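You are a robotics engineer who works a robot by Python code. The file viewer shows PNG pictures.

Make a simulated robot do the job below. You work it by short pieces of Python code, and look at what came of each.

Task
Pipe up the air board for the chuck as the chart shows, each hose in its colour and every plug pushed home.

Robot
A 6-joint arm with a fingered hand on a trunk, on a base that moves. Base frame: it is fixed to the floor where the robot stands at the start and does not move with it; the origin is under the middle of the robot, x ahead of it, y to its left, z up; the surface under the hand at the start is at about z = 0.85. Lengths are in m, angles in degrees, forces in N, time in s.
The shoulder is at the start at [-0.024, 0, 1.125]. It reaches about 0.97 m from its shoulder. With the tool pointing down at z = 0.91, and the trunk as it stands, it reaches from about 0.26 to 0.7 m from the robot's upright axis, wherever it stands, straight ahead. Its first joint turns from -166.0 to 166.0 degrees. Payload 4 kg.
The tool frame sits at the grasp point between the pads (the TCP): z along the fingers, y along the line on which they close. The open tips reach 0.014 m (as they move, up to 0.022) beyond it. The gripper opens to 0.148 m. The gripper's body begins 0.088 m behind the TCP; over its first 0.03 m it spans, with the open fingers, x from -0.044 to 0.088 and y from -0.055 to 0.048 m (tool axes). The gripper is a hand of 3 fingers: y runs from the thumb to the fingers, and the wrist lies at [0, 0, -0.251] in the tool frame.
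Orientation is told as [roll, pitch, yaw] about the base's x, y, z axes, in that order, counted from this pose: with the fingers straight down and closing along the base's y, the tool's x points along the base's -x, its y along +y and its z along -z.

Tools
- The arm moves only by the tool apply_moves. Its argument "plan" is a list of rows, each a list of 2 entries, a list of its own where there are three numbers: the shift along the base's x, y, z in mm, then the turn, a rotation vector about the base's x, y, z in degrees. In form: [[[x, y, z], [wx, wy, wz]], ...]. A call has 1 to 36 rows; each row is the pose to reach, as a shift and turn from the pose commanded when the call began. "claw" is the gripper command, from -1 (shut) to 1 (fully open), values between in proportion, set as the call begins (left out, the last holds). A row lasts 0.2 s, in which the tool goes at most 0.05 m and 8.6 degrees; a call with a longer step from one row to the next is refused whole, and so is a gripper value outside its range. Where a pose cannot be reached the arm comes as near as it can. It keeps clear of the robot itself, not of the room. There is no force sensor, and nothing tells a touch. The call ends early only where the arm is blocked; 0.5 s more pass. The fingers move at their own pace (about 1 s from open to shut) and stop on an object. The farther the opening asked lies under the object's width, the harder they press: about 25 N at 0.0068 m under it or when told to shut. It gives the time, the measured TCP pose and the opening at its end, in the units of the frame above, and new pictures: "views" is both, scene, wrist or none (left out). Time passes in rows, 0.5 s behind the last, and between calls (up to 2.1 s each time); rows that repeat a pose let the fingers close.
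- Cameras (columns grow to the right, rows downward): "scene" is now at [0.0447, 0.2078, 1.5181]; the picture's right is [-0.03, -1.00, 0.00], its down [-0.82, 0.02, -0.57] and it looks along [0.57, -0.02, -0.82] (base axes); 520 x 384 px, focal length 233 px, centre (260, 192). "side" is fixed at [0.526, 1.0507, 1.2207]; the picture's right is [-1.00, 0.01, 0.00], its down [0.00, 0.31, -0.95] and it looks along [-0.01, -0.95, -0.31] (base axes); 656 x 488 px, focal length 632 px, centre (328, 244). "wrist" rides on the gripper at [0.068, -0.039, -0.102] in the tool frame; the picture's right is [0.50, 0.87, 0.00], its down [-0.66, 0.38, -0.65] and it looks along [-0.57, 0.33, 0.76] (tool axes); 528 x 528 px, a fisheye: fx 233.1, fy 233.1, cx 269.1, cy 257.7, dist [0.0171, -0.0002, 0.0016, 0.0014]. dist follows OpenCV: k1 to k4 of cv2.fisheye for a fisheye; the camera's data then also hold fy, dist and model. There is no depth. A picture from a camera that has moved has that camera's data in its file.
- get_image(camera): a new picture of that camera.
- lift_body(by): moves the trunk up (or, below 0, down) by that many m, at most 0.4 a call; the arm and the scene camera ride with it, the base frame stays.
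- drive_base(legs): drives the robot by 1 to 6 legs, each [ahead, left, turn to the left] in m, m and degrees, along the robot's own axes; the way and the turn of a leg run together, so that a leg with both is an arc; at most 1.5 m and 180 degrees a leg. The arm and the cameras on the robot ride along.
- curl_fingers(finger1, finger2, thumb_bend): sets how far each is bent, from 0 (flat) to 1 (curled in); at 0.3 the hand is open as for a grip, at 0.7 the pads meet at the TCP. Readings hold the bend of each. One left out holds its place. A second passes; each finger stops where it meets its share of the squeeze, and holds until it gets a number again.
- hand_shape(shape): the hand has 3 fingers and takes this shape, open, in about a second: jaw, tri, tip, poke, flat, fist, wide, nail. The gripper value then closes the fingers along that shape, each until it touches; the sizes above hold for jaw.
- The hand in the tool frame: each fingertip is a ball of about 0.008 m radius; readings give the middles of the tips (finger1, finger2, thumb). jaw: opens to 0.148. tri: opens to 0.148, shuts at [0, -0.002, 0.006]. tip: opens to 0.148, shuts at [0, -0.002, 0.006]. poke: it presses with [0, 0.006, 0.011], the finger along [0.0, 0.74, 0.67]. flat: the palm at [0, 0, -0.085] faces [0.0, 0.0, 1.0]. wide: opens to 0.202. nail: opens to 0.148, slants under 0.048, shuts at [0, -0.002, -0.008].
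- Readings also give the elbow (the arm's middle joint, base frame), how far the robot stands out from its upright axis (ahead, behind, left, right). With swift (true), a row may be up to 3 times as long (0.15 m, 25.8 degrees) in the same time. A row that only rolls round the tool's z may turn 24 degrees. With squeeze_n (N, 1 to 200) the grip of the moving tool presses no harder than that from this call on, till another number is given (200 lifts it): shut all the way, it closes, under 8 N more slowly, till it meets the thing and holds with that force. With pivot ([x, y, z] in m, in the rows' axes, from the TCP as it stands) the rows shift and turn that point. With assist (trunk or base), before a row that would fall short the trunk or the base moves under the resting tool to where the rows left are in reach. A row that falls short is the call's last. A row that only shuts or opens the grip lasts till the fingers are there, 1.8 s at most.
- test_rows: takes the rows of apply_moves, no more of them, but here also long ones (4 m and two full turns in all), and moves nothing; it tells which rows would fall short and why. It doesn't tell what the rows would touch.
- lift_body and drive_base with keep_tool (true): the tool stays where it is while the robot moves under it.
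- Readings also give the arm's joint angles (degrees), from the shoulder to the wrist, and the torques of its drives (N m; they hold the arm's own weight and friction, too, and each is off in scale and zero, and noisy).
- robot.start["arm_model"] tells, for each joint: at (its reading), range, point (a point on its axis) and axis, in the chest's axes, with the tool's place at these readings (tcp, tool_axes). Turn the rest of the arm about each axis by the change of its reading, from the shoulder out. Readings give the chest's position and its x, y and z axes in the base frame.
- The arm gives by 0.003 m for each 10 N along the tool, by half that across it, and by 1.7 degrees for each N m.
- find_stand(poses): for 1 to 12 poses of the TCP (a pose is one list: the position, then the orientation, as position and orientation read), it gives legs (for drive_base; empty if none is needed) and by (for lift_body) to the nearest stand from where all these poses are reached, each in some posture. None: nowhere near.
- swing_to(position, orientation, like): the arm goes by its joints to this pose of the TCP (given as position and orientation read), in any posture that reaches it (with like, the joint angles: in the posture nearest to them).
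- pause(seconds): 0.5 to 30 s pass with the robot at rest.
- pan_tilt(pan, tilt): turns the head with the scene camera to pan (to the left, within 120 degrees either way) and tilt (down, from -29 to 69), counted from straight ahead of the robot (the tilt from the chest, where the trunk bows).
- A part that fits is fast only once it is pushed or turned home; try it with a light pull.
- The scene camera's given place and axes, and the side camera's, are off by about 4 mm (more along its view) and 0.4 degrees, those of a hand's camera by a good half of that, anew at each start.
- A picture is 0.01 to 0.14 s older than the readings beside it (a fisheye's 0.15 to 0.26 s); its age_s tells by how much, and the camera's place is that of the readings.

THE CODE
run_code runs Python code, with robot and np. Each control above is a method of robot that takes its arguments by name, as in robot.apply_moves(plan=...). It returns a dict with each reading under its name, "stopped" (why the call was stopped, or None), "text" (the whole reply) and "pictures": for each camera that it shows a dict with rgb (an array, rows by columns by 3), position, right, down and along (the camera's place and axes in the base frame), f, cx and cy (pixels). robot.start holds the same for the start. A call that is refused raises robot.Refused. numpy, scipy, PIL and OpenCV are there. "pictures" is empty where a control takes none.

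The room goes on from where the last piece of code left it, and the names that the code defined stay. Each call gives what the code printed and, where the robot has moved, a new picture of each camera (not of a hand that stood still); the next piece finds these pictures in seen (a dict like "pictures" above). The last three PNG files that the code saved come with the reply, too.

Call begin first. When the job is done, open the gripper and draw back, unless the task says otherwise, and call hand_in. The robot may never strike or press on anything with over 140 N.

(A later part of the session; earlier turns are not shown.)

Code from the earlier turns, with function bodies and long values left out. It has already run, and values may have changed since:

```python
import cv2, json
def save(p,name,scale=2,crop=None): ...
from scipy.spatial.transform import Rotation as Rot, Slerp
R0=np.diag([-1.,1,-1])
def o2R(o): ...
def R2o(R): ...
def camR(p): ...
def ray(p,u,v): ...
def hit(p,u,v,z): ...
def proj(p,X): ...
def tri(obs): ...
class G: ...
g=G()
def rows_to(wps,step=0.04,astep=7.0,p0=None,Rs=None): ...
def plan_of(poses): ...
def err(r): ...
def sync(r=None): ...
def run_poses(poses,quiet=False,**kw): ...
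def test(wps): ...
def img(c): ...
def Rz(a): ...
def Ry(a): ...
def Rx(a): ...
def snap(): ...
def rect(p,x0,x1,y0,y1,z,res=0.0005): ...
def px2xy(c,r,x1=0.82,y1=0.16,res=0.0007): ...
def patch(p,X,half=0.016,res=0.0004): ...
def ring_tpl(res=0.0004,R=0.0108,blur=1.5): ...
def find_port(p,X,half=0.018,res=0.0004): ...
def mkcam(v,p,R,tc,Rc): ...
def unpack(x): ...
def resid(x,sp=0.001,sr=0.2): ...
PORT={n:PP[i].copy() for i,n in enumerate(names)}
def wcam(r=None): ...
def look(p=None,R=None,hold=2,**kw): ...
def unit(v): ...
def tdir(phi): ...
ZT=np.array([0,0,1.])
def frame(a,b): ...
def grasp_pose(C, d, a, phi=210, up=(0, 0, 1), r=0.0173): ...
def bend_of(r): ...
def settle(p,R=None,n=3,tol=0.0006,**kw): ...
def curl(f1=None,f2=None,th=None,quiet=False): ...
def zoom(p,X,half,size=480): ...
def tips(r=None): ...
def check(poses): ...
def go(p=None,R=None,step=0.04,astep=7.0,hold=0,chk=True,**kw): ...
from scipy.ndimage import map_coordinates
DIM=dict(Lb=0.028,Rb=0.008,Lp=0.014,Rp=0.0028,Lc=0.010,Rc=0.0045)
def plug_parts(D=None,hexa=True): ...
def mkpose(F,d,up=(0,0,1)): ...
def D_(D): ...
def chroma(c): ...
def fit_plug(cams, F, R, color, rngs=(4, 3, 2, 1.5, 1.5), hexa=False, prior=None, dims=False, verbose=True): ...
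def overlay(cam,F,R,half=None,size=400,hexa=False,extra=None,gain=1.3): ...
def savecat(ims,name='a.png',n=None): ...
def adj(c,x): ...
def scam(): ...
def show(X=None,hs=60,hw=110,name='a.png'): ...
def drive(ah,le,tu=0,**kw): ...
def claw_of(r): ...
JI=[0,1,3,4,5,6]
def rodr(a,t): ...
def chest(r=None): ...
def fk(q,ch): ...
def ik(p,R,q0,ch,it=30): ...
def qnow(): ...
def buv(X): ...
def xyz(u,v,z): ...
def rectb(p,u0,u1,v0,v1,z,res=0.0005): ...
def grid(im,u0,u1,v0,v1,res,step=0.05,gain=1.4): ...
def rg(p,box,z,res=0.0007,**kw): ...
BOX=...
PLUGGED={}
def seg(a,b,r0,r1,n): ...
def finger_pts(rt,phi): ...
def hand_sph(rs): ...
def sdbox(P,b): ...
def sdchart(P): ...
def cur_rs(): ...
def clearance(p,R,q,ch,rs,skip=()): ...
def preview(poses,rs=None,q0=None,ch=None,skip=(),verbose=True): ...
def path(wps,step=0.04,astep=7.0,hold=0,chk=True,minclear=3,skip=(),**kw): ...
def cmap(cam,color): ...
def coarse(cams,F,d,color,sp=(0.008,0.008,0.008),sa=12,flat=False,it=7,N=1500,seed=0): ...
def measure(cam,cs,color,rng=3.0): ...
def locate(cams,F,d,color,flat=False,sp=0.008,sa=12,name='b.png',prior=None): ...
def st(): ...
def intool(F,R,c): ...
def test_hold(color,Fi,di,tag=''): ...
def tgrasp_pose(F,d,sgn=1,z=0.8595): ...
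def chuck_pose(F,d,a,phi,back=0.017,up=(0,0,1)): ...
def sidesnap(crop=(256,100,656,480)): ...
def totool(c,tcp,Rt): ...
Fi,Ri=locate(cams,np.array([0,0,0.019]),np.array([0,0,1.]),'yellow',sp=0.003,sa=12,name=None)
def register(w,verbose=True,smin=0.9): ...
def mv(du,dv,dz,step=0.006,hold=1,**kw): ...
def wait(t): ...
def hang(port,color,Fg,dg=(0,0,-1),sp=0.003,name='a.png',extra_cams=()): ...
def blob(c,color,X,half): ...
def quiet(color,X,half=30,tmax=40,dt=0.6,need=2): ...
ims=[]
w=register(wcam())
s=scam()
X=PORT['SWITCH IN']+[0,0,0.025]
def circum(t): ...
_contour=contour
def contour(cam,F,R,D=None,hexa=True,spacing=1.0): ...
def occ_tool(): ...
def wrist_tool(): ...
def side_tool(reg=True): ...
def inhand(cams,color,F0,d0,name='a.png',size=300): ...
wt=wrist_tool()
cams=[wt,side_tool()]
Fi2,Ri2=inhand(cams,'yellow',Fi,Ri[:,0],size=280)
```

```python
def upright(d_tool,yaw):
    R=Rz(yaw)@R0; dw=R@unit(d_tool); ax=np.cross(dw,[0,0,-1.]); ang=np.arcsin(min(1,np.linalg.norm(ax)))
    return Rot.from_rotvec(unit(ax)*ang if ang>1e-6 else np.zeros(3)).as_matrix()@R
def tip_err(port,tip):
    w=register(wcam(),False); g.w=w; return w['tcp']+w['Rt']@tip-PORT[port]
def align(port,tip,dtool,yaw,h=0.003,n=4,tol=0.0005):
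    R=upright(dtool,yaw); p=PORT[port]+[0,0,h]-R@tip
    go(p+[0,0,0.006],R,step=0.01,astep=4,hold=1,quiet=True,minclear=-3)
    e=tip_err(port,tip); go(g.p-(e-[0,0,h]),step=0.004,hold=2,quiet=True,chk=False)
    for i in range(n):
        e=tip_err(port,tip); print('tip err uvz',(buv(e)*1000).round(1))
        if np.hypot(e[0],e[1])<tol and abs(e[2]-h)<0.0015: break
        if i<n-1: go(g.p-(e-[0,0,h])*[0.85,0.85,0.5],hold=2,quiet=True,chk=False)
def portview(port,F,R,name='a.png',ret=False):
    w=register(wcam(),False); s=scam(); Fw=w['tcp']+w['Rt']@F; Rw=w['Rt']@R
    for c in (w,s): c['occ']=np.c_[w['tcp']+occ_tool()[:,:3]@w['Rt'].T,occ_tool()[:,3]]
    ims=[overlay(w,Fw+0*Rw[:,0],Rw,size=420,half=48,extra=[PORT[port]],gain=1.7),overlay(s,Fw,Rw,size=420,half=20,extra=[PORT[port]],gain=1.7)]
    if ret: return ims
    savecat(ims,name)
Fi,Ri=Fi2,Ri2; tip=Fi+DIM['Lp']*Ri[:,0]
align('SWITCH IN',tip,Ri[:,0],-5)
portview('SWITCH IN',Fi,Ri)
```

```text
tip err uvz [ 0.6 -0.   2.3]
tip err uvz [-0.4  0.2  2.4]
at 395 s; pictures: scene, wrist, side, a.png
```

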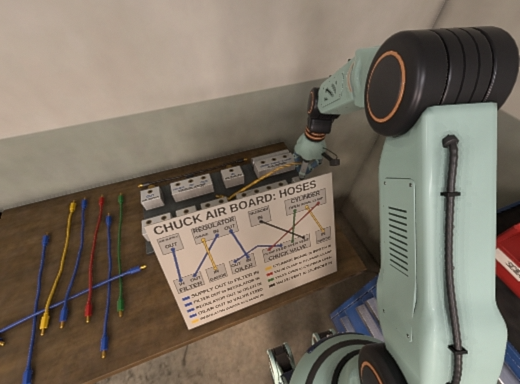

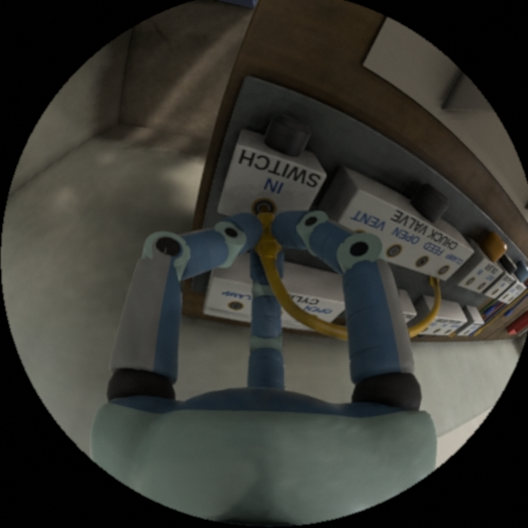

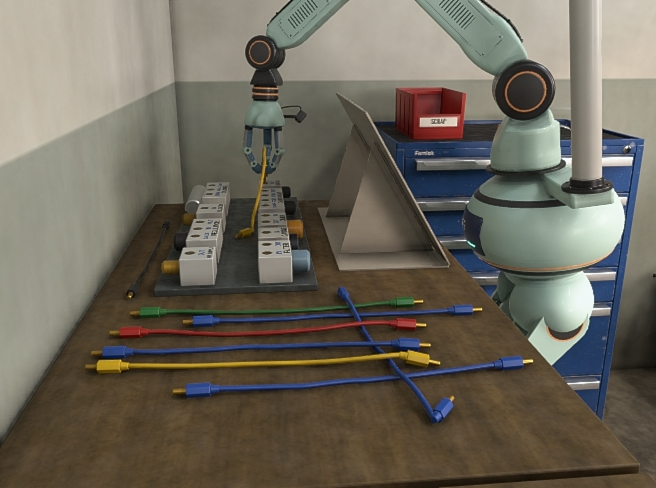

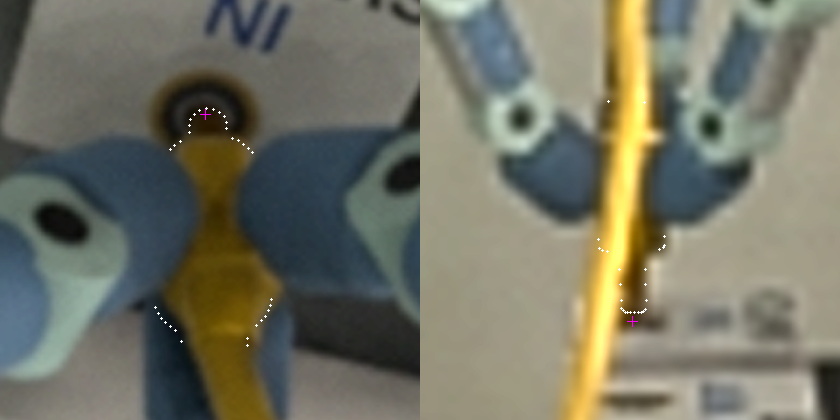

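```python
def force():
    # rough vertical force from joints 2 and 3 (relative to g.t0)
    q=qnow(); p,R,pts,axs=fk(q,chest()); tq=np.array(g.last['joint torques'])[JI]-g.t0
    J=np.cross(axs,p-pts); j=J[1:3,2]; return -float(j@tq[1:3]/(j@j))
def zero(): g.t0=np.array(g.last['joint torques'])[JI]
ims=[]
mv(0,0,-1,hold=1,chk=False); zero()
for k in range(7):
    mv(0,0,-2,hold=1,chk=False)
    e=tip_err('SWITCH IN',tip); print(k,'tip',(buv(e)*1000).round(1),'cmdz %.4f'%g.p[2],'F %.1f'%force(),(np.array(g.last['fingertips'])*1000).round(1).tolist())
    ims.append(np.clip(zoom(g.w,g.w['tcp']+g.w['Rt']@[0,0,0.012],36,200)*1.7,0,255).astype(np.uint8))
    if abs(force())>12: break
savecat(ims,'b.png'); portview('SWITCH IN',Fi,Ri)
```

```text
0 tip [-0.5  0.3  0.1] cmdz 0.9425 F 0.1 [[9.7, 6.3, 5.2], [-9.1, 4.8, 5.1], [-0.3, -11.2, 4.1]]
1 tip [-0.1  0.1 -2.4] cmdz 0.9405 F 1.2 [[9.7, 6.3, 5.2], [-9.1, 4.8, 5.1], [-0.3, -11.2, 4.1]]
2 tip [-0.2  0.  -2.8] cmdz 0.9385 F 2.6 [[9.7, 6.3, 5.2], [-9.1, 4.8, 5.1], [-0.3, -11.2, 4.1]]
3 tip [-1.2  0.3 -4.5] cmdz 0.9365 F 5.3 [[9.7, 6.3, 5.2], [-9.1, 4.8, 5.1], [-0.3, -11.2, 4.1]]
4 tip [-1.   0.4 -7.5] cmdz 0.9345 F 4.0 [[9.7, 6.3, 5.2], [-9.1, 4.8, 5.1], [-0.3, -11.2, 4.1]]
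5 tip [-0.7  0.2 -8.2] cmdz 0.9325 F 5.7 [[9.7, 6.3, 5.2], [-9.1, 4.8, 5.1], [-0.3, -11.2, 4.1]]
6 tip [-0.3  0.6 -9.2] cmdz 0.9305 F 7.2 [[9.7, 6.3, 5.2], [-9.1, 4.8, 5.1], [-0.3, -11.2, 4.1]]
at 402 s; pictures: scene, wrist, side, b.png, a.png
```

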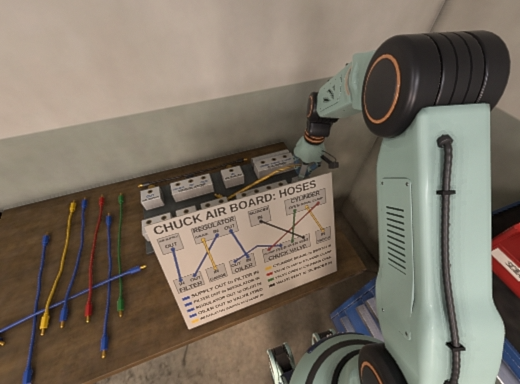

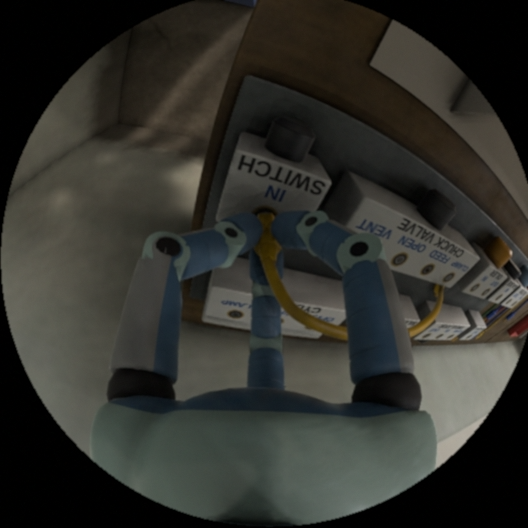

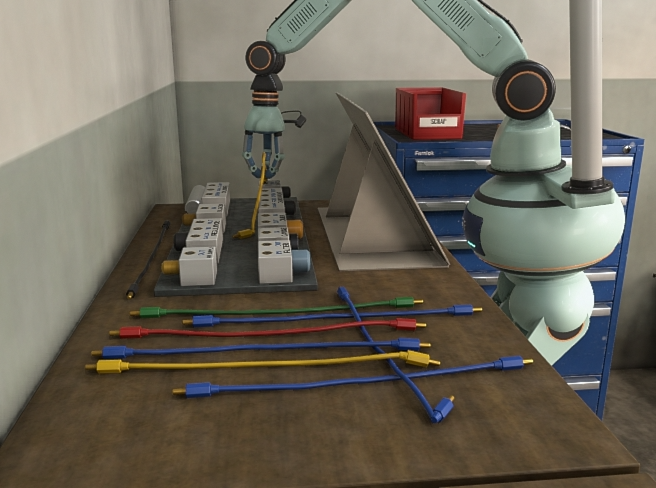

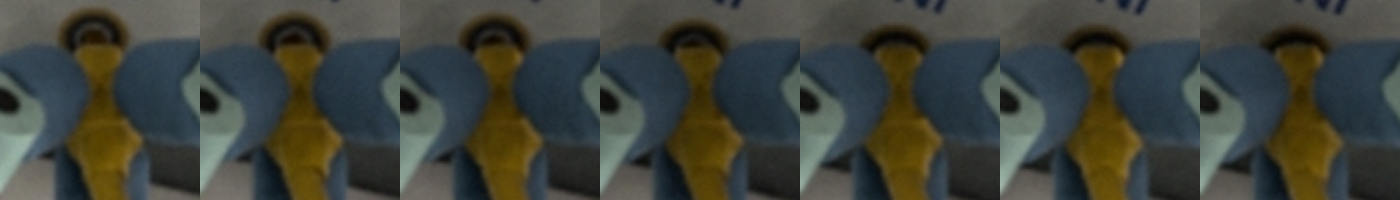

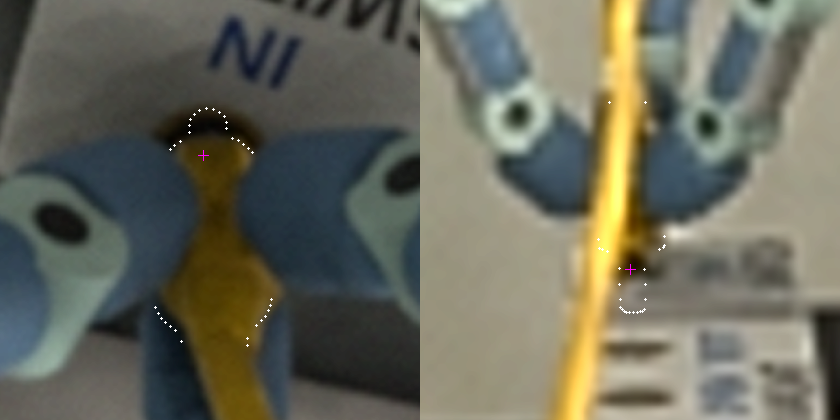

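```python
ims=[]
for k in range(7):
    mv(0,0,-1.7,hold=1,chk=False)
    e=tip_err('SWITCH IN',tip); print(k,'tip',(buv(e)*1000).round(1),'cmdz %.4f'%g.p[2],'F %.1f'%force(),(np.array(g.last['fingertips'])*1000).round(1).tolist())
    ims.append(np.clip(zoom(g.w,g.w['tcp']+g.w['Rt']@[0,0,0.012],36,200)*1.7,0,255).astype(np.uint8))
    if abs(force())>20 or e[2]<-0.0165: break
savecat(ims,'b.png'); portview('SWITCH IN',Fi,Ri)
```

```text
0 tip [-0.1  0.2 -9.7] cmdz 0.9288 F 9.9 [[9.7, 6.3, 5.2], [-9.1, 4.8, 5.1], [-0.3, -11.2, 4.1]]
1 tip [ -0.1  -0.  -10.4] cmdz 0.9271 F 11.6 [[9.7, 6.3, 5.2], [-9.1, 4.8, 5.1], [-0.3, -11.2, 4.1]]
2 tip [  0.   -0.1 -12.7] cmdz 0.9254 F 9.8 [[9.7, 6.3, 5.2], [-9.1, 4.8, 5.1], [-0.3, -11.2, 4.1]]
3 tip [  0.3  -0.6 -14.7] cmdz 0.9237 F 11.6 [[9.7, 6.3, 5.2], [-9.1, 4.8, 5.1], [-0.3, -11.2, 4.1]]
4 tip [  0.2  -0.7 -14.7] cmdz 0.9220 F 14.0 [[9.7, 6.3, 5.2], [-9.1, 4.8, 5.1], [-0.3, -11.2, 4.1]]
5 tip [  0.3  -0.6 -15.1] cmdz 0.9203 F 18.8 [[9.8, 6.2, 3.8], [-9.1, 4.8, 5.1], [0.5, -11.3, 3.8]]
6 tip [  0.5  -0.7 -15.4] cmdz 0.9186 F 21.2 [[9.8, 6.2, 3.8], [-9.1, 4.8, 5.1], [0.5, -11.3, 3.8]]
at 408 s; pictures: scene, wrist, side, b.png, a.png
```

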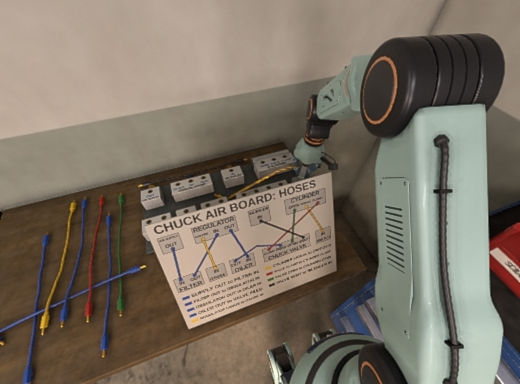

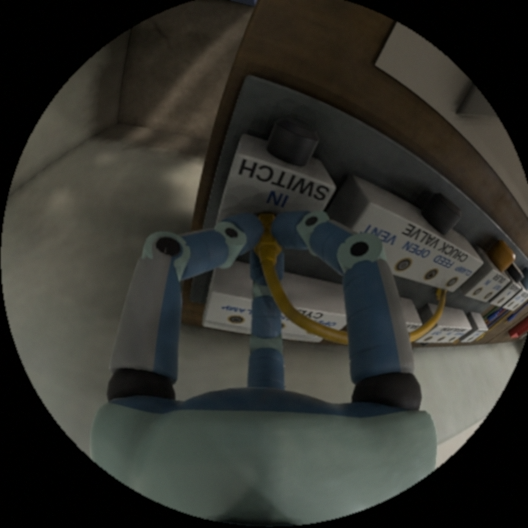

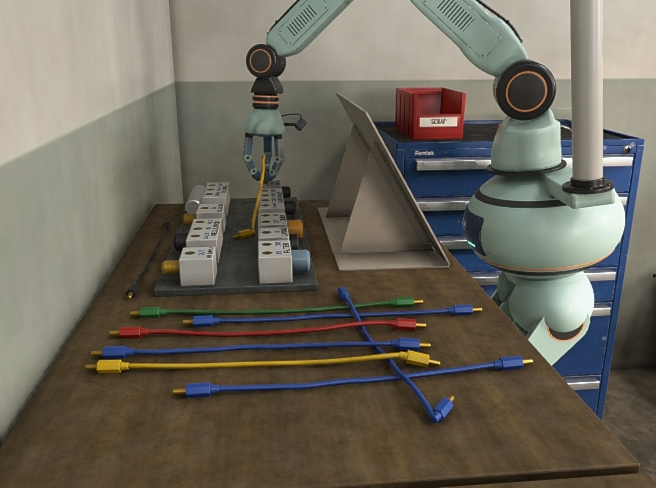

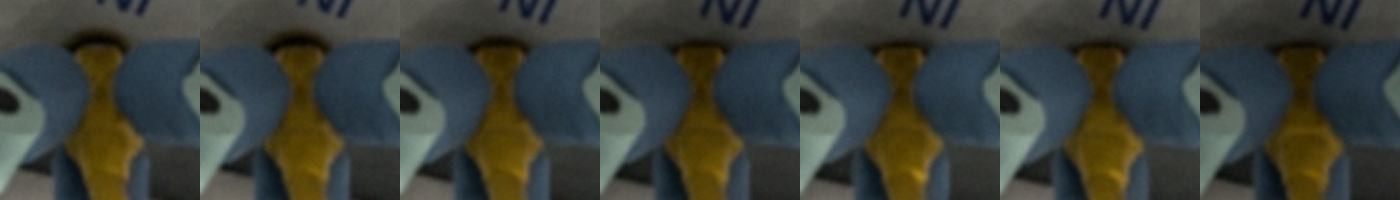

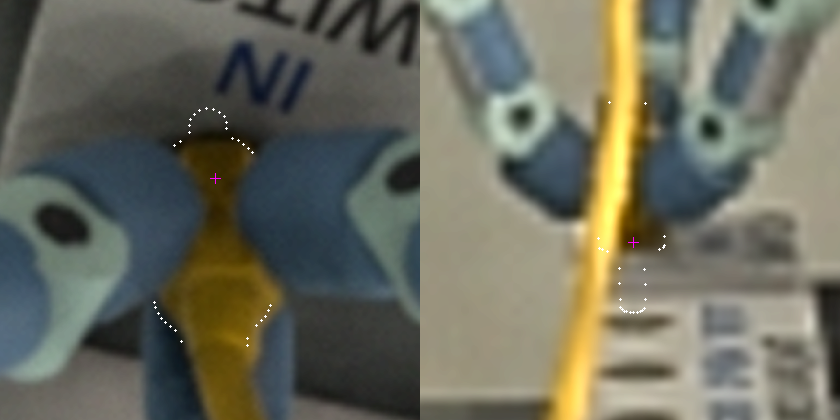

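```python
for dz in (5,3,2,1.5,1.5):
    mv(0,0,dz,hold=1,chk=False)
    e=tip_err('SWITCH IN',tip); print('tip',(buv(e)*1000).round(1),'cmdz %.4f'%g.p[2],'F %.1f'%force())
    if force()<-5.5: break
mv(0,0,-3,hold=1,chk=False)
go(hold=4,claw=claw_of(0.022),chk=False,quiet=True)
PLUGGED['SWITCH IN']='yellow'
go(g.p+[0,0,0.0]+xyz(0,-0.004,0.03),step=0.008,chk=False,quiet=True)
go(g.p+xyz(0,-0.02,0.06),step=0.015,chk=False,hold=2)
w=register(wcam()); s=scam()
Fs,Rs=locate([w,s],PORT['SWITCH IN'],[0,0,-1],'yellow',sp=0.001,sa=3,name=None); print((Fs-PORT['SWITCH IN'])*1000)
savecat([overlay(c,*mkpose(PORT['SWITCH IN'],[0,0,-1]),size=450,gain=1.7) for c in (w,s)])
```

```text
tip [  0.5  -0.7 -15.3] cmdz 0.9236 F 9.9
tip [  0.4  -0.4 -14.7] cmdz 0.9266 F 3.7
tip [  0.3  -0.3 -14.5] cmdz 0.9286 F 0.4
tip [ -0.    0.3 -14. ] cmdz 0.9301 F -1.3
tip [  0.    0.2 -13.8] cmdz 0.9316 F -7.3
at [ 0.653  -0.4195  1.0204] [ 3.5 -1.9 -4.9] err [-1.2  0.1  1.8] [0.1 0.3 0.2] open 0.0285 q [13.4, 27.1, 0.0, 85.8, 6.4, 58.4, -101.9]
register: 8 ports, shift [ 0.2  0.  -0.5] [-0.1  -0.12 -0.18] rms 0.05
fit F [ 0.6522 -0.3959  0.9047] d [-0.006  -0.0369 -0.9993] n [35, 29] med px 0.24 
  coarse score 0.70 uv [ 0.6158 -0.4505  0.9047]
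[-0.0069 -0.1069 -2.0562]
at 416 s; pictures: scene, wrist, side, a.png
```

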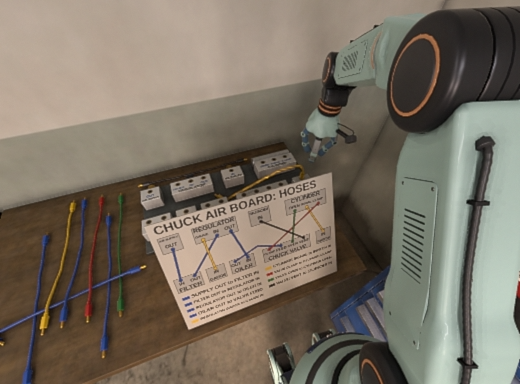

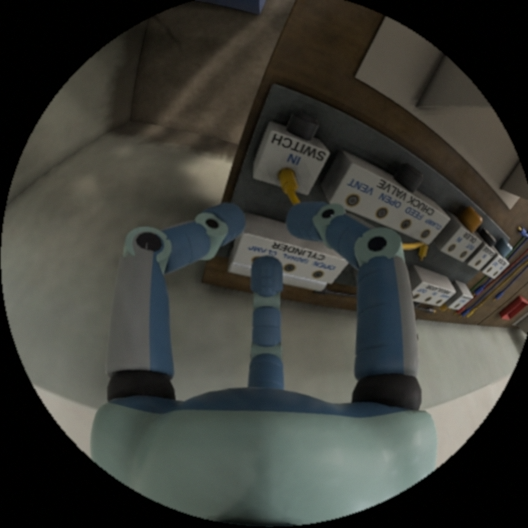

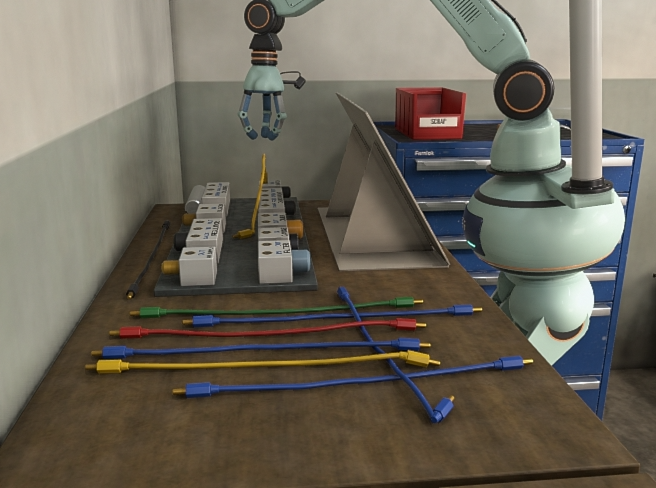

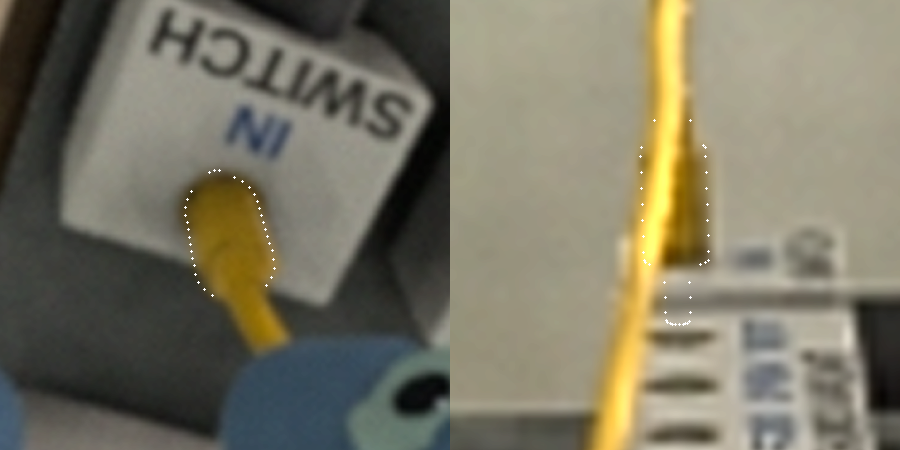

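```python
def vis_mask(c,X):
    # 1 where the point is in the picture and not behind the hand
    uv=proj(c,X); H,W=c['rgb'].shape[:2]; ok=(uv[...,0]>1)&(uv[...,0]<W-2)&(uv[...,1]>1)&(uv[...,1]<H-2)
    if c.get('model')=='fisheye': ok&=np.hypot(uv[...,0]-264,uv[...,1]-262)<256
    if 'hand' in c:
        dv=X-c['position']; L=np.linalg.norm(dv,axis=-1,keepdims=True); dn=dv/L; Sv=c['hand'][:,:3]-c['position']
        t=dn@Sv.T; d2=(Sv**2).sum(1)-t**2; ok&=~((d2<c['hand'][:,3]**2)&(t>0)&(t<L)).any(-1)
    return ok,uv
def addhand(c,w=None):
    p=np.array(g.last['position']); R=o2R(g.last['orientation']); H,N=hand_sph(cur_rs())
    if c.get('model')=='fisheye': H=H[[n!='cam' for n in N]]
    H2=[]
    for i in range(len(H)-1):
        H2.append(H[i]); 
        if np.linalg.norm(H[i,:3]-H[i+1,:3])<0.025: H2.append((H[i]+H[i+1])/2)
    H=np.array(H2); c['hand']=np.c_[p+H[:,:3]@R.T,H[:,3]*1.08]; return c
def ridge(c,color):
    k='rd_'+color
    if k not in c:
        m=cmap(c,color); c[k]=0.6*cv2.GaussianBlur(m,(0,0),1.3)+0.4*cv2.GaussianBlur(m,(0,0),3.0)
    return c[k]
def cscore(cams,color,X):
    tot=0; n=0
    for c in cams:
        ok,uv=vis_mask(c,X); v=map_coordinates(ridge(c,color),[uv[...,1],uv[...,0]],order=1)
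        tot=tot+np.where(ok,np.log(v+0.03),np.log(0.3))
    return tot
def trace(cams,color,P0,d0,L=0.31,ds=0.01,beam=400,seed=0,kink=35,bend=13):
    rs=np.random.RandomState(seed); Ps=np.array(P0)[None,None]; D=unit(d0)[None]; sc=np.zeros(1)
    for k in range(int(round(L/ds))):
        m=max(30,12000//len(sc)) if k<2 else 30; idx=np.repeat(np.arange(len(sc)),m); sg=np.radians(kink if k==0 else bend)
        Dn=D[idx]+rs.randn(len(idx),3)*sg; Dn/=np.linalg.norm(Dn,axis=1,keepdims=True); X=Ps[idx,-1]+Dn*ds
        ang=np.arccos(np.clip((Dn*D[idx]).sum(1),-1,1))
        s=sc[idx]+cscore(cams,color,X)-0.5*(ang/sg)**2*0.6-(X[:,2]<0.85)*3
        b=np.argsort(-s); key=np.round(X[b]/0.0012).astype(int); _,fi=np.unique(key,axis=0,return_index=True); b=b[np.sort(fi)][:beam]
        Ps=np.concatenate([Ps[idx[b]],X[b][:,None]],1); D=Dn[b]; sc=s[b]
    Cv=Ps[0].copy(); Cv[1:-1]=0.25*Cv[:-2]+0.5*Cv[1:-1]+0.25*Cv[2:]; return Cv
def draw(c,Cv,size=480,pad=25,gain=1.4):
    uv=proj(c,Cv); lo=uv.min(0)-pad; hi=uv.max(0)+pad; half=max(hi-lo)/2; c0=(lo+hi)/2
    M=np.array([[2*half/size,0,c0[0]-half],[0,2*half/size,c0[1]-half]],np.float32)
    z=np.ascontiguousarray(np.clip(cv2.warpAffine(c['rgb'],M,(size,size),flags=cv2.INTER_CUBIC|cv2.WARP_INVERSE_MAP)*gain,0,255).astype(np.uint8))
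    for i,q in enumerate((uv-c0+half)*size/(2*half)):
        cv2.circle(z,(int(q[0]),int(q[1])),2 if i%5==0 else 1,(255,0,255) if i%5==0 else (255,255,255),-1)
    return z
def view(p,yaw=None,R=None,**kw):
    go(p,Rz(yaw)@R0 if R is None else R,hold=2,quiet=True,**kw); return addhand(register(wcam(),False))
v1=view(xyz(0.64,-0.33,1.04),-30,claw=1)
v2=view(xyz(0.66,-0.24,1.02),-120)
v3=view(xyz(0.68,-0.30,1.03),-200); s=addhand(scam())
cams=[v1,v2,v3,s]
Cv=trace(cams,'yellow',PORT['SWITCH IN']+[0,0,0.034],[0,0.5,0.86])
print((buv(Cv)[::2]*1000).round(0).tolist())
savecat([draw(c,Cv,420) for c in cams],n=2)
```

```text
[[616.0, -450.0, 941.0], [614.0, -445.0, 923.0], [615.0, -456.0, 908.0], [615.0, -476.0, 905.0], [617.0, -495.0, 903.0], [620.0, -513.0, 896.0], [625.0, -527.0, 883.0], [630.0, -539.0, 868.0], [633.0, -554.0, 855.0], [633.0, -573.0, 851.0], [626.0, -590.0, 856.0], [614.0, -598.0, 868.0], [604.0, -593.0, 883.0], [605.0, -580.0, 897.0], [611.0, -563.0, 907.0], [617.0, -545.0, 912.0]]
at 423 s; pictures: scene, wrist, side, a.png
```

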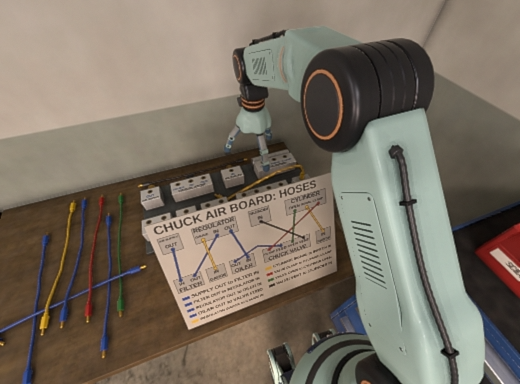

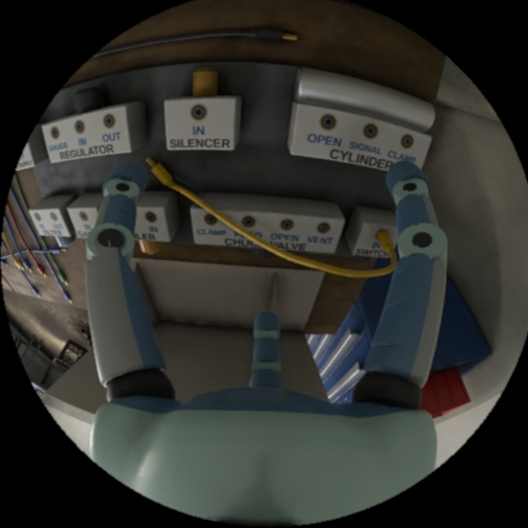

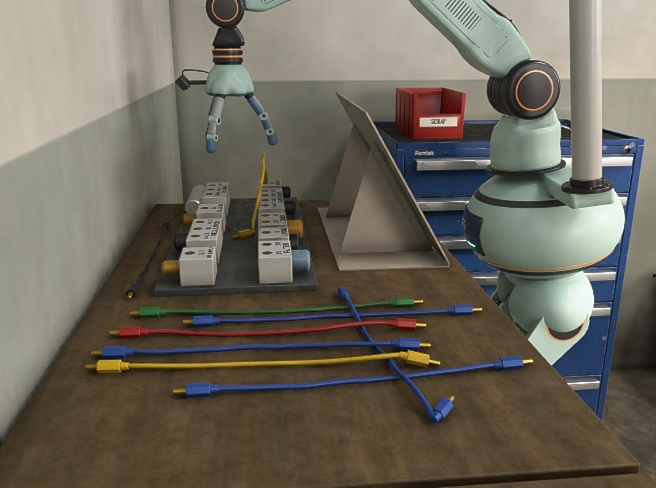

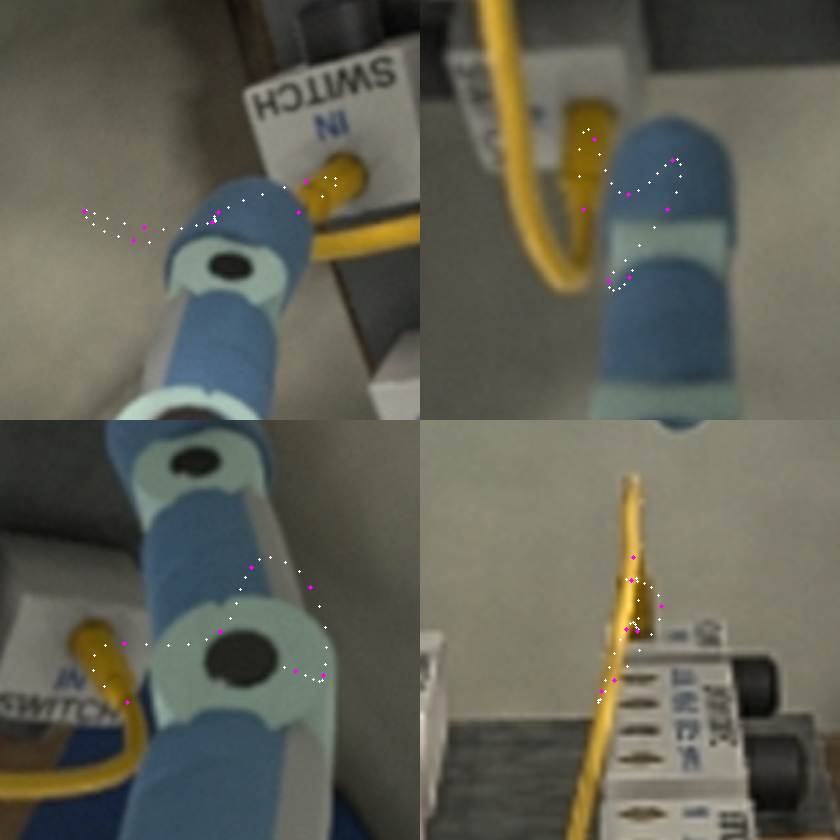

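```python
def solid_pen(X):
    P=buv(X); pen=np.zeros(len(X))
    for nm,b in BOX.items():
        if nm in('knobs',): continue
        pen+=(sdbox(P,b)<-0.001)*6.0
    return pen
def trace(cams,color,P0,d0,L=0.31,ds=0.01,beam=400,seed=0,kink=20,bend=12):
    rs=np.random.RandomState(seed); Ps=np.array(P0)[None,None]; D=unit(d0)[None]; sc=np.zeros(1); d0=unit(d0)
    for k in range(int(round(L/ds))):
        m=max(30,6000//len(sc)) if k<2 else 30; idx=np.repeat(np.arange(len(sc)),m); sg=np.radians(kink if k==0 else bend)
        Dn=D[idx]+rs.randn(len(idx),3)*sg; Dn/=np.linalg.norm(Dn,axis=1,keepdims=True); X=Ps[idx,-1]+Dn*ds
        ang=np.arccos(np.clip((Dn*D[idx]).sum(1),-1,1))
        s=sc[idx]+cscore(cams,color,X)-0.5*(ang/sg)**2*0.8-solid_pen(X)-(ang>2.6*sg)*20-(np.linalg.norm(X-P0,axis=1)<min(0.06,0.8*ds*(k+1)))*20
        if k<2: s-=(Dn@d0<0.5)*20
        b=np.argsort(-s); key=np.round(X[b]/0.0012).astype(int); _,fi=np.unique(key,axis=0,return_index=True); b=b[np.sort(fi)][:beam]
        Ps=np.concatenate([Ps[idx[b]],X[b][:,None]],1); D=Dn[b]; sc=s[b]
    Cv=Ps[0].copy(); Cv[1:-1]=0.25*Cv[:-2]+0.5*Cv[1:-1]+0.25*Cv[2:]; return Cv
Cv=trace(cams,'yellow',PORT['SWITCH IN']+[0,0,0.034],[0,0.3,0.95],L=0.33)
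print((buv(Cv)[::2]*1000).round(0).tolist())
savecat([draw(c,Cv,420) for c in cams],n=2)
```

```text
[[616.0, -450.0, 941.0], [618.0, -437.0, 956.0], [619.0, -423.0, 970.0], [616.0, -406.0, 979.0], [615.0, -387.0, 980.0], [617.0, -367.0, 978.0], [618.0, -348.0, 973.0], [618.0, -329.0, 965.0], [619.0, -311.0, 957.0], [622.0, -294.0, 948.0], [625.0, -277.0, 937.0], [628.0, -261.0, 926.0], [632.0, -245.0, 914.0], [635.0, -229.0, 903.0], [638.0, -213.0, 891.0], [641.0, -197.0, 880.0], [646.0, -179.0, 872.0]]
at 423 s; pictures: a.png
```

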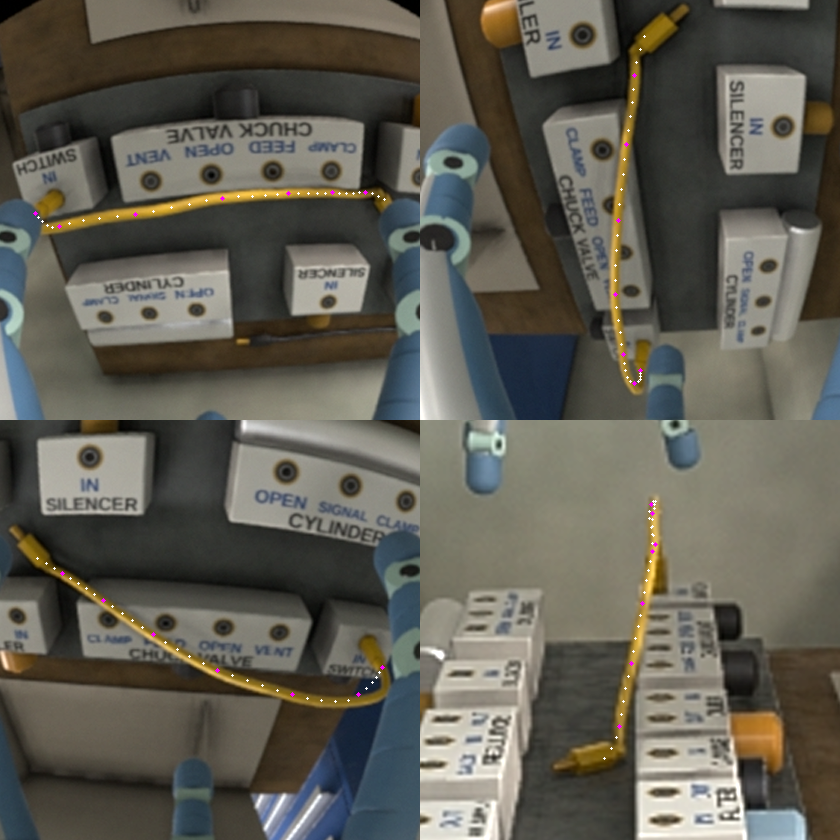

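```python
i=16; Cc=Cv[i]; dc=unit(Cv[i+2]-Cv[i-2]); print(buv(Cc),buv(dc))
pg,Rg=grasp_pose(Cc,dc,25,90,r=0.0)
upv=unit(np.array([0,0,1.])-dc*dc[2])
preview(rows_to([(pg+[0,0,0.07],Rg),(pg,Rg)]),rs=[0.022]*3)
go(pg+[0,0,0.07],Rg,claw=claw_of(0.022))
go(pg+0.02*upv,Rg,step=0.015)
go(pg,Rg,step=0.007,hold=1)
w=addhand(register(wcam(),False)); s=scam()
savecat([draw(w,Cv[8:24],450),draw(s,Cv[8:24],450)])
```

```text
[ 0.6193 -0.311   0.9572] [ 0.1138  0.8944 -0.4326]
preview: margin (46.8, 5) ikerr 0.0000 q end [12. 35. 93. 47. 62. 51.] [(34.4, 'valve', 'f2', 8), (44.8, 'knobs', 'f2', 8), (65.2, 'cyl', 'f1', 8)]
at [ 0.6431 -0.2587  1.0299] [-39.4   0.3 177.7] err [-0.5  1.8 -1.9] [ 0.  -0.3  0. ] open 0.0444 q [11.8, 28.7, 0.0, 91.2, 44.3, 67.9, 57.1]
at [ 0.6436 -0.2498  0.9807] [-39.4   0.2 177.7] err [-0.3  2.   0.8] [ 0.  -0.2  0. ] open 0.0284 q [10.6, 32.9, 0.0, 93.3, 46.5, 62.8, 53.1]
at [ 0.6438 -0.2594  0.9629] [-39.4   0.1 177.6] err [0.2 1.1 1.1] [ 0.  -0.1 -0.1] open 0.0284 q [11.6, 34.8, 0.0, 93.2, 47.0, 62.1, 50.9]
at 428 s; pictures: scene, wrist, side, a.png
```

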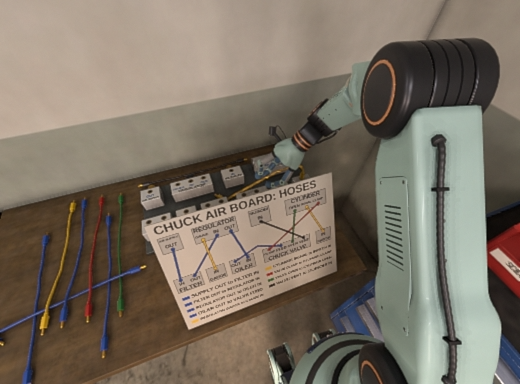

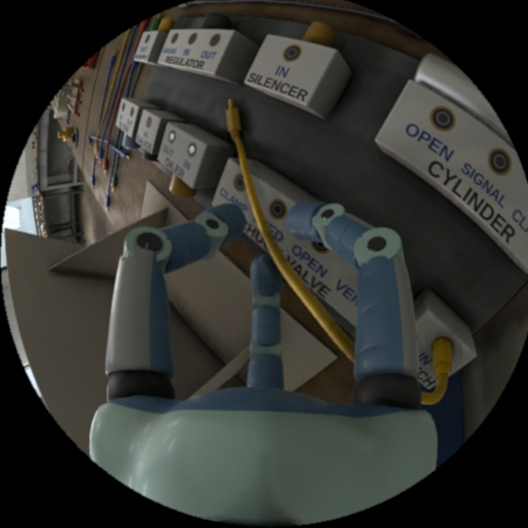

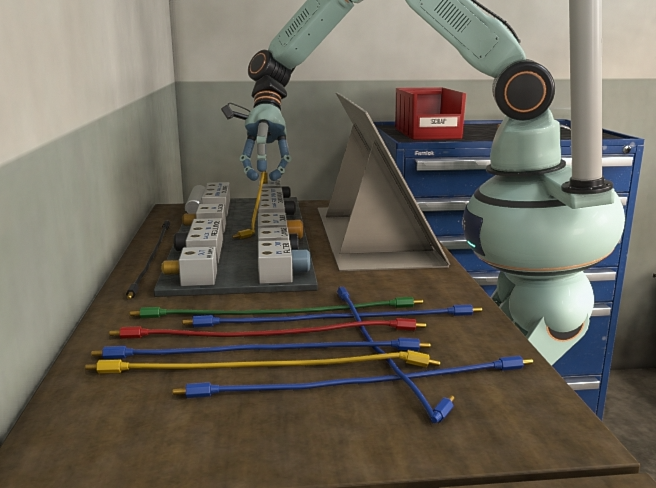

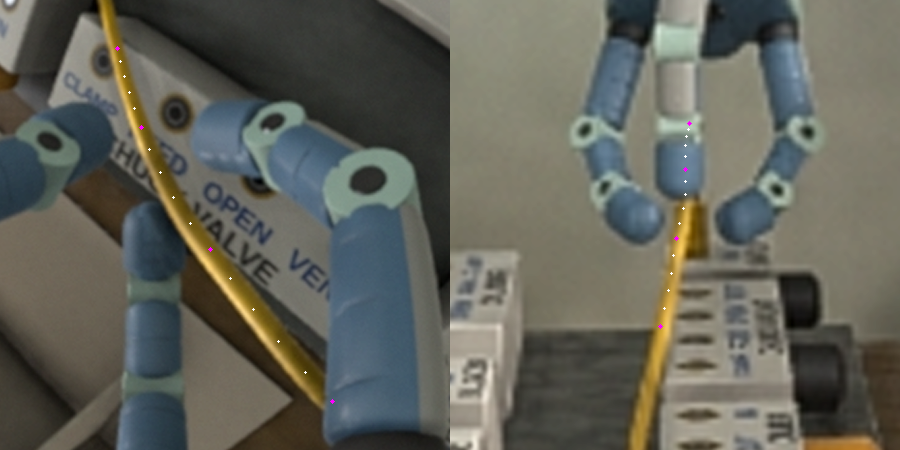

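```python
curl(bend_of(0.0095),bend_of(0.0095),bend_of(0.015)); wait(0.5); st()
A=PORT['SWITCH IN']+[0,0,0.034]
hd=unit(xyz(0.04,0.29,0))
def slide_pose(A,hd,dist,z,pitch,phi=90):
    zt=hd*np.cos(np.radians(pitch))-ZT*np.sin(np.radians(pitch))
    R=frame(zt,-ZT)@frame(ZT,tdir(phi)).T
    Cc=A+hd*dist; Cc[2]=z; return Cc-0.006*zt,R
ims=[]
def snap2(hw=130,hs=60,size=380):
    w=wcam(); s=scam(); g.w=w; g.s=s; ims.append(np.vstack([np.clip(zoom(w,w['tcp'],hw,size)*1.4,0,255).astype(np.uint8),zoom(s,w['tcp']-[0,0,0.03],hs,size)]))
snap2(); zero()
for dist,z in [(0.17,0.972),(0.20,0.978)]:
    go(*slide_pose(A,hd,dist,z,47),step=0.006,hold=1); snap2(); st()
savecat(ims)
```

```text
bend [0.68, 0.68, 0.66] tips [[0.0103, 0.0063, 0.0054], [-0.01, 0.0047, 0.0056], [-0.0001, -0.0148, 0.0056]] None
tips(tool) [[10.3, 6.3, 5.4], [-10.0, 4.7, 5.6], [-0.1, -14.8, 5.6]] open 0.0082 tq [0.72, -21.02, 0.26, -5.64, 0.54, 0.48, 0.05]
at [ 0.6614 -0.2309  0.9755] [-42.7   0.  177.1] err [ 0.7 -0.8 -0.9] [-0.3  0.   0. ] open 0.0098 q [9.4, 35.9, 0.0, 89.9, 50.0, 64.1, 53.1]
tips(tool) [[10.2, 7.8, 6.7], [-10.8, 7.4, 7.1], [-0.1, -14.8, 5.6]] open 0.0098 tq [-1.16, -22.0, 0.43, -5.47, 1.22, 0.92, -0.01]
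at [ 0.6622 -0.1977  0.9824] [-42.8   0.1 177.1] err [-0.   2.4  0. ] [-0.2 -0.1  0. ] open 0.0068 q [6.1, 35.0, 0.0, 90.6, 51.1, 62.2, 55.2]
tips(tool) [[9.0, 4.7, 6.2], [-8.9, 4.5, 5.5], [-0.1, -14.8, 5.6]] open 0.0068 tq [0.03, -20.99, 0.31, -5.86, 0.63, 0.45, 0.03]
at 433 s; pictures: scene, wrist, side, a.png
```

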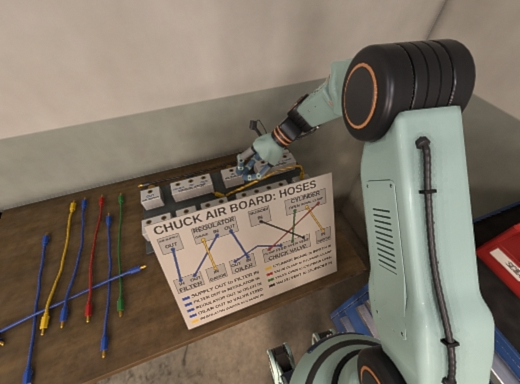

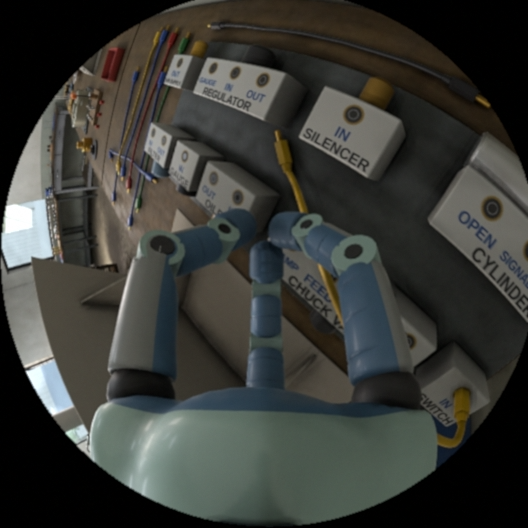

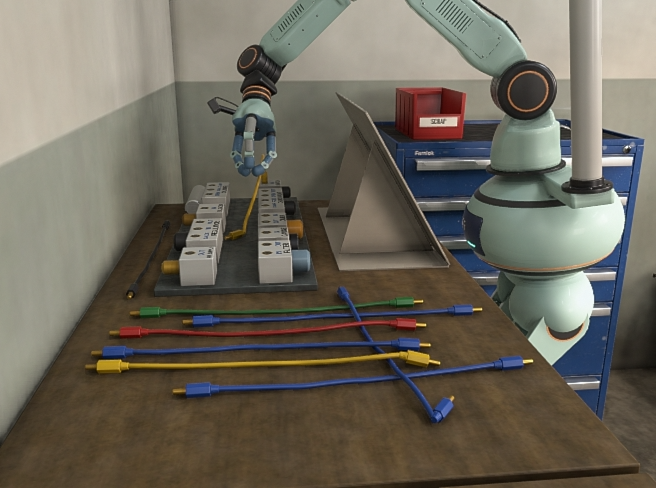

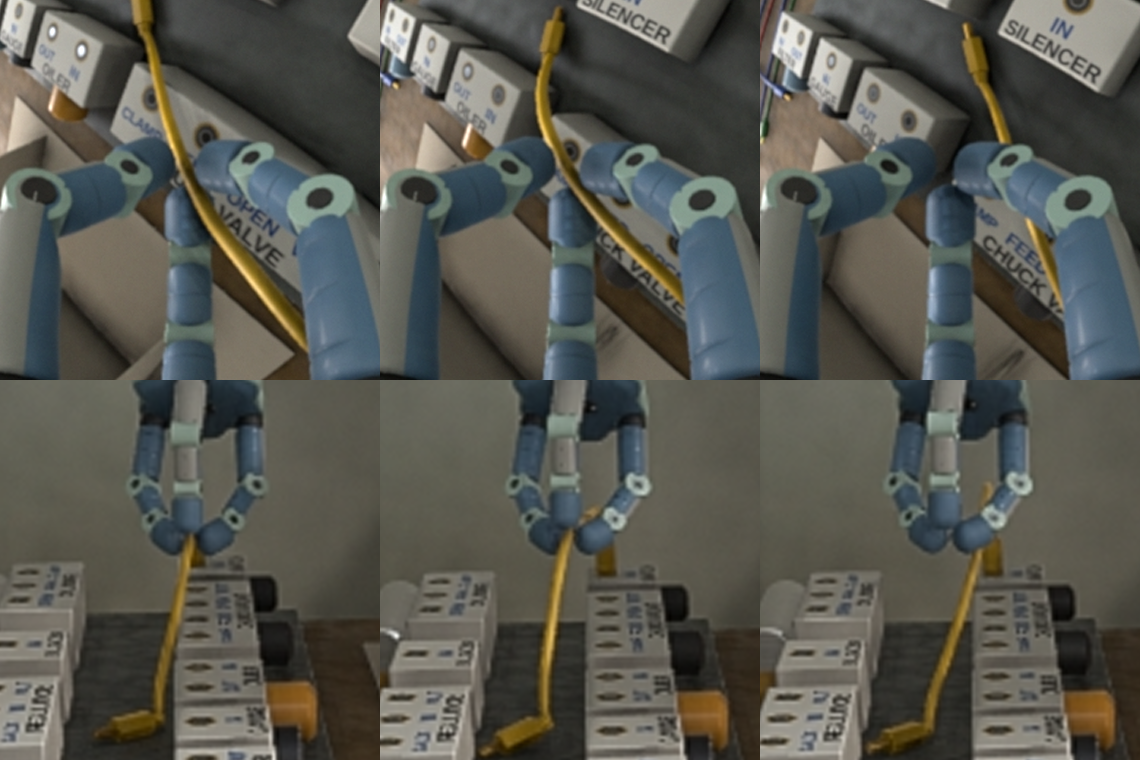

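```python
v1=view(g.p+[0,0,0.05],R=g.R,claw=claw_of(0.05))
v2=view(xyz(0.66,-0.26,1.03),-150)
v3=view(xyz(0.68,-0.30,1.03),-200); s=addhand(scam())
cams=[v1,v2,v3,s]
Cv=trace(cams,'yellow',PORT['SWITCH IN']+[0,0,0.034],[0,0.3,0.95],L=0.32)
print((buv(Cv)[::2]*1000).round(0).tolist())
savecat([draw(c,Cv,340) for c in cams],'a.png')
F2,R2=locate([v1,v2,v3,s],Cv[-1]+0.034*unit(xyz(0.7,0.7,-0.1)),xyz(0.7,0.7,-0.1),'yellow',sp=0.008,sa=15)
print('collar end',buv(F2-0.034*R2[:,0]))
```

```text
[[616.0, -450.0, 941.0], [618.0, -442.0, 959.0], [617.0, -427.0, 972.0], [617.0, -408.0, 976.0], [616.0, -388.0, 976.0], [618.0, -369.0, 973.0], [619.0, -350.0, 968.0], [620.0, -331.0, 961.0], [624.0, -312.0, 954.0], [628.0, -295.0, 945.0], [632.0, -278.0, 935.0], [637.0, -262.0, 925.0], [642.0, -246.0, 914.0], [647.0, -230.0, 903.0], [651.0, -214.0, 891.0], [656.0, -198.0, 881.0], [660.0, -180.0, 872.0]]
fit F [ 0.6933 -0.0968  0.8701] d [ 0.6249  0.7807 -0.0039] n [79, 106, 73, 38] med px 0.29 
  coarse score 1.21 uv [ 0.6825 -0.156   0.8701]
collar end [ 0.659  -0.1806  0.8702]
at 438 s; pictures: scene, wrist, side, a.png, b.png
```

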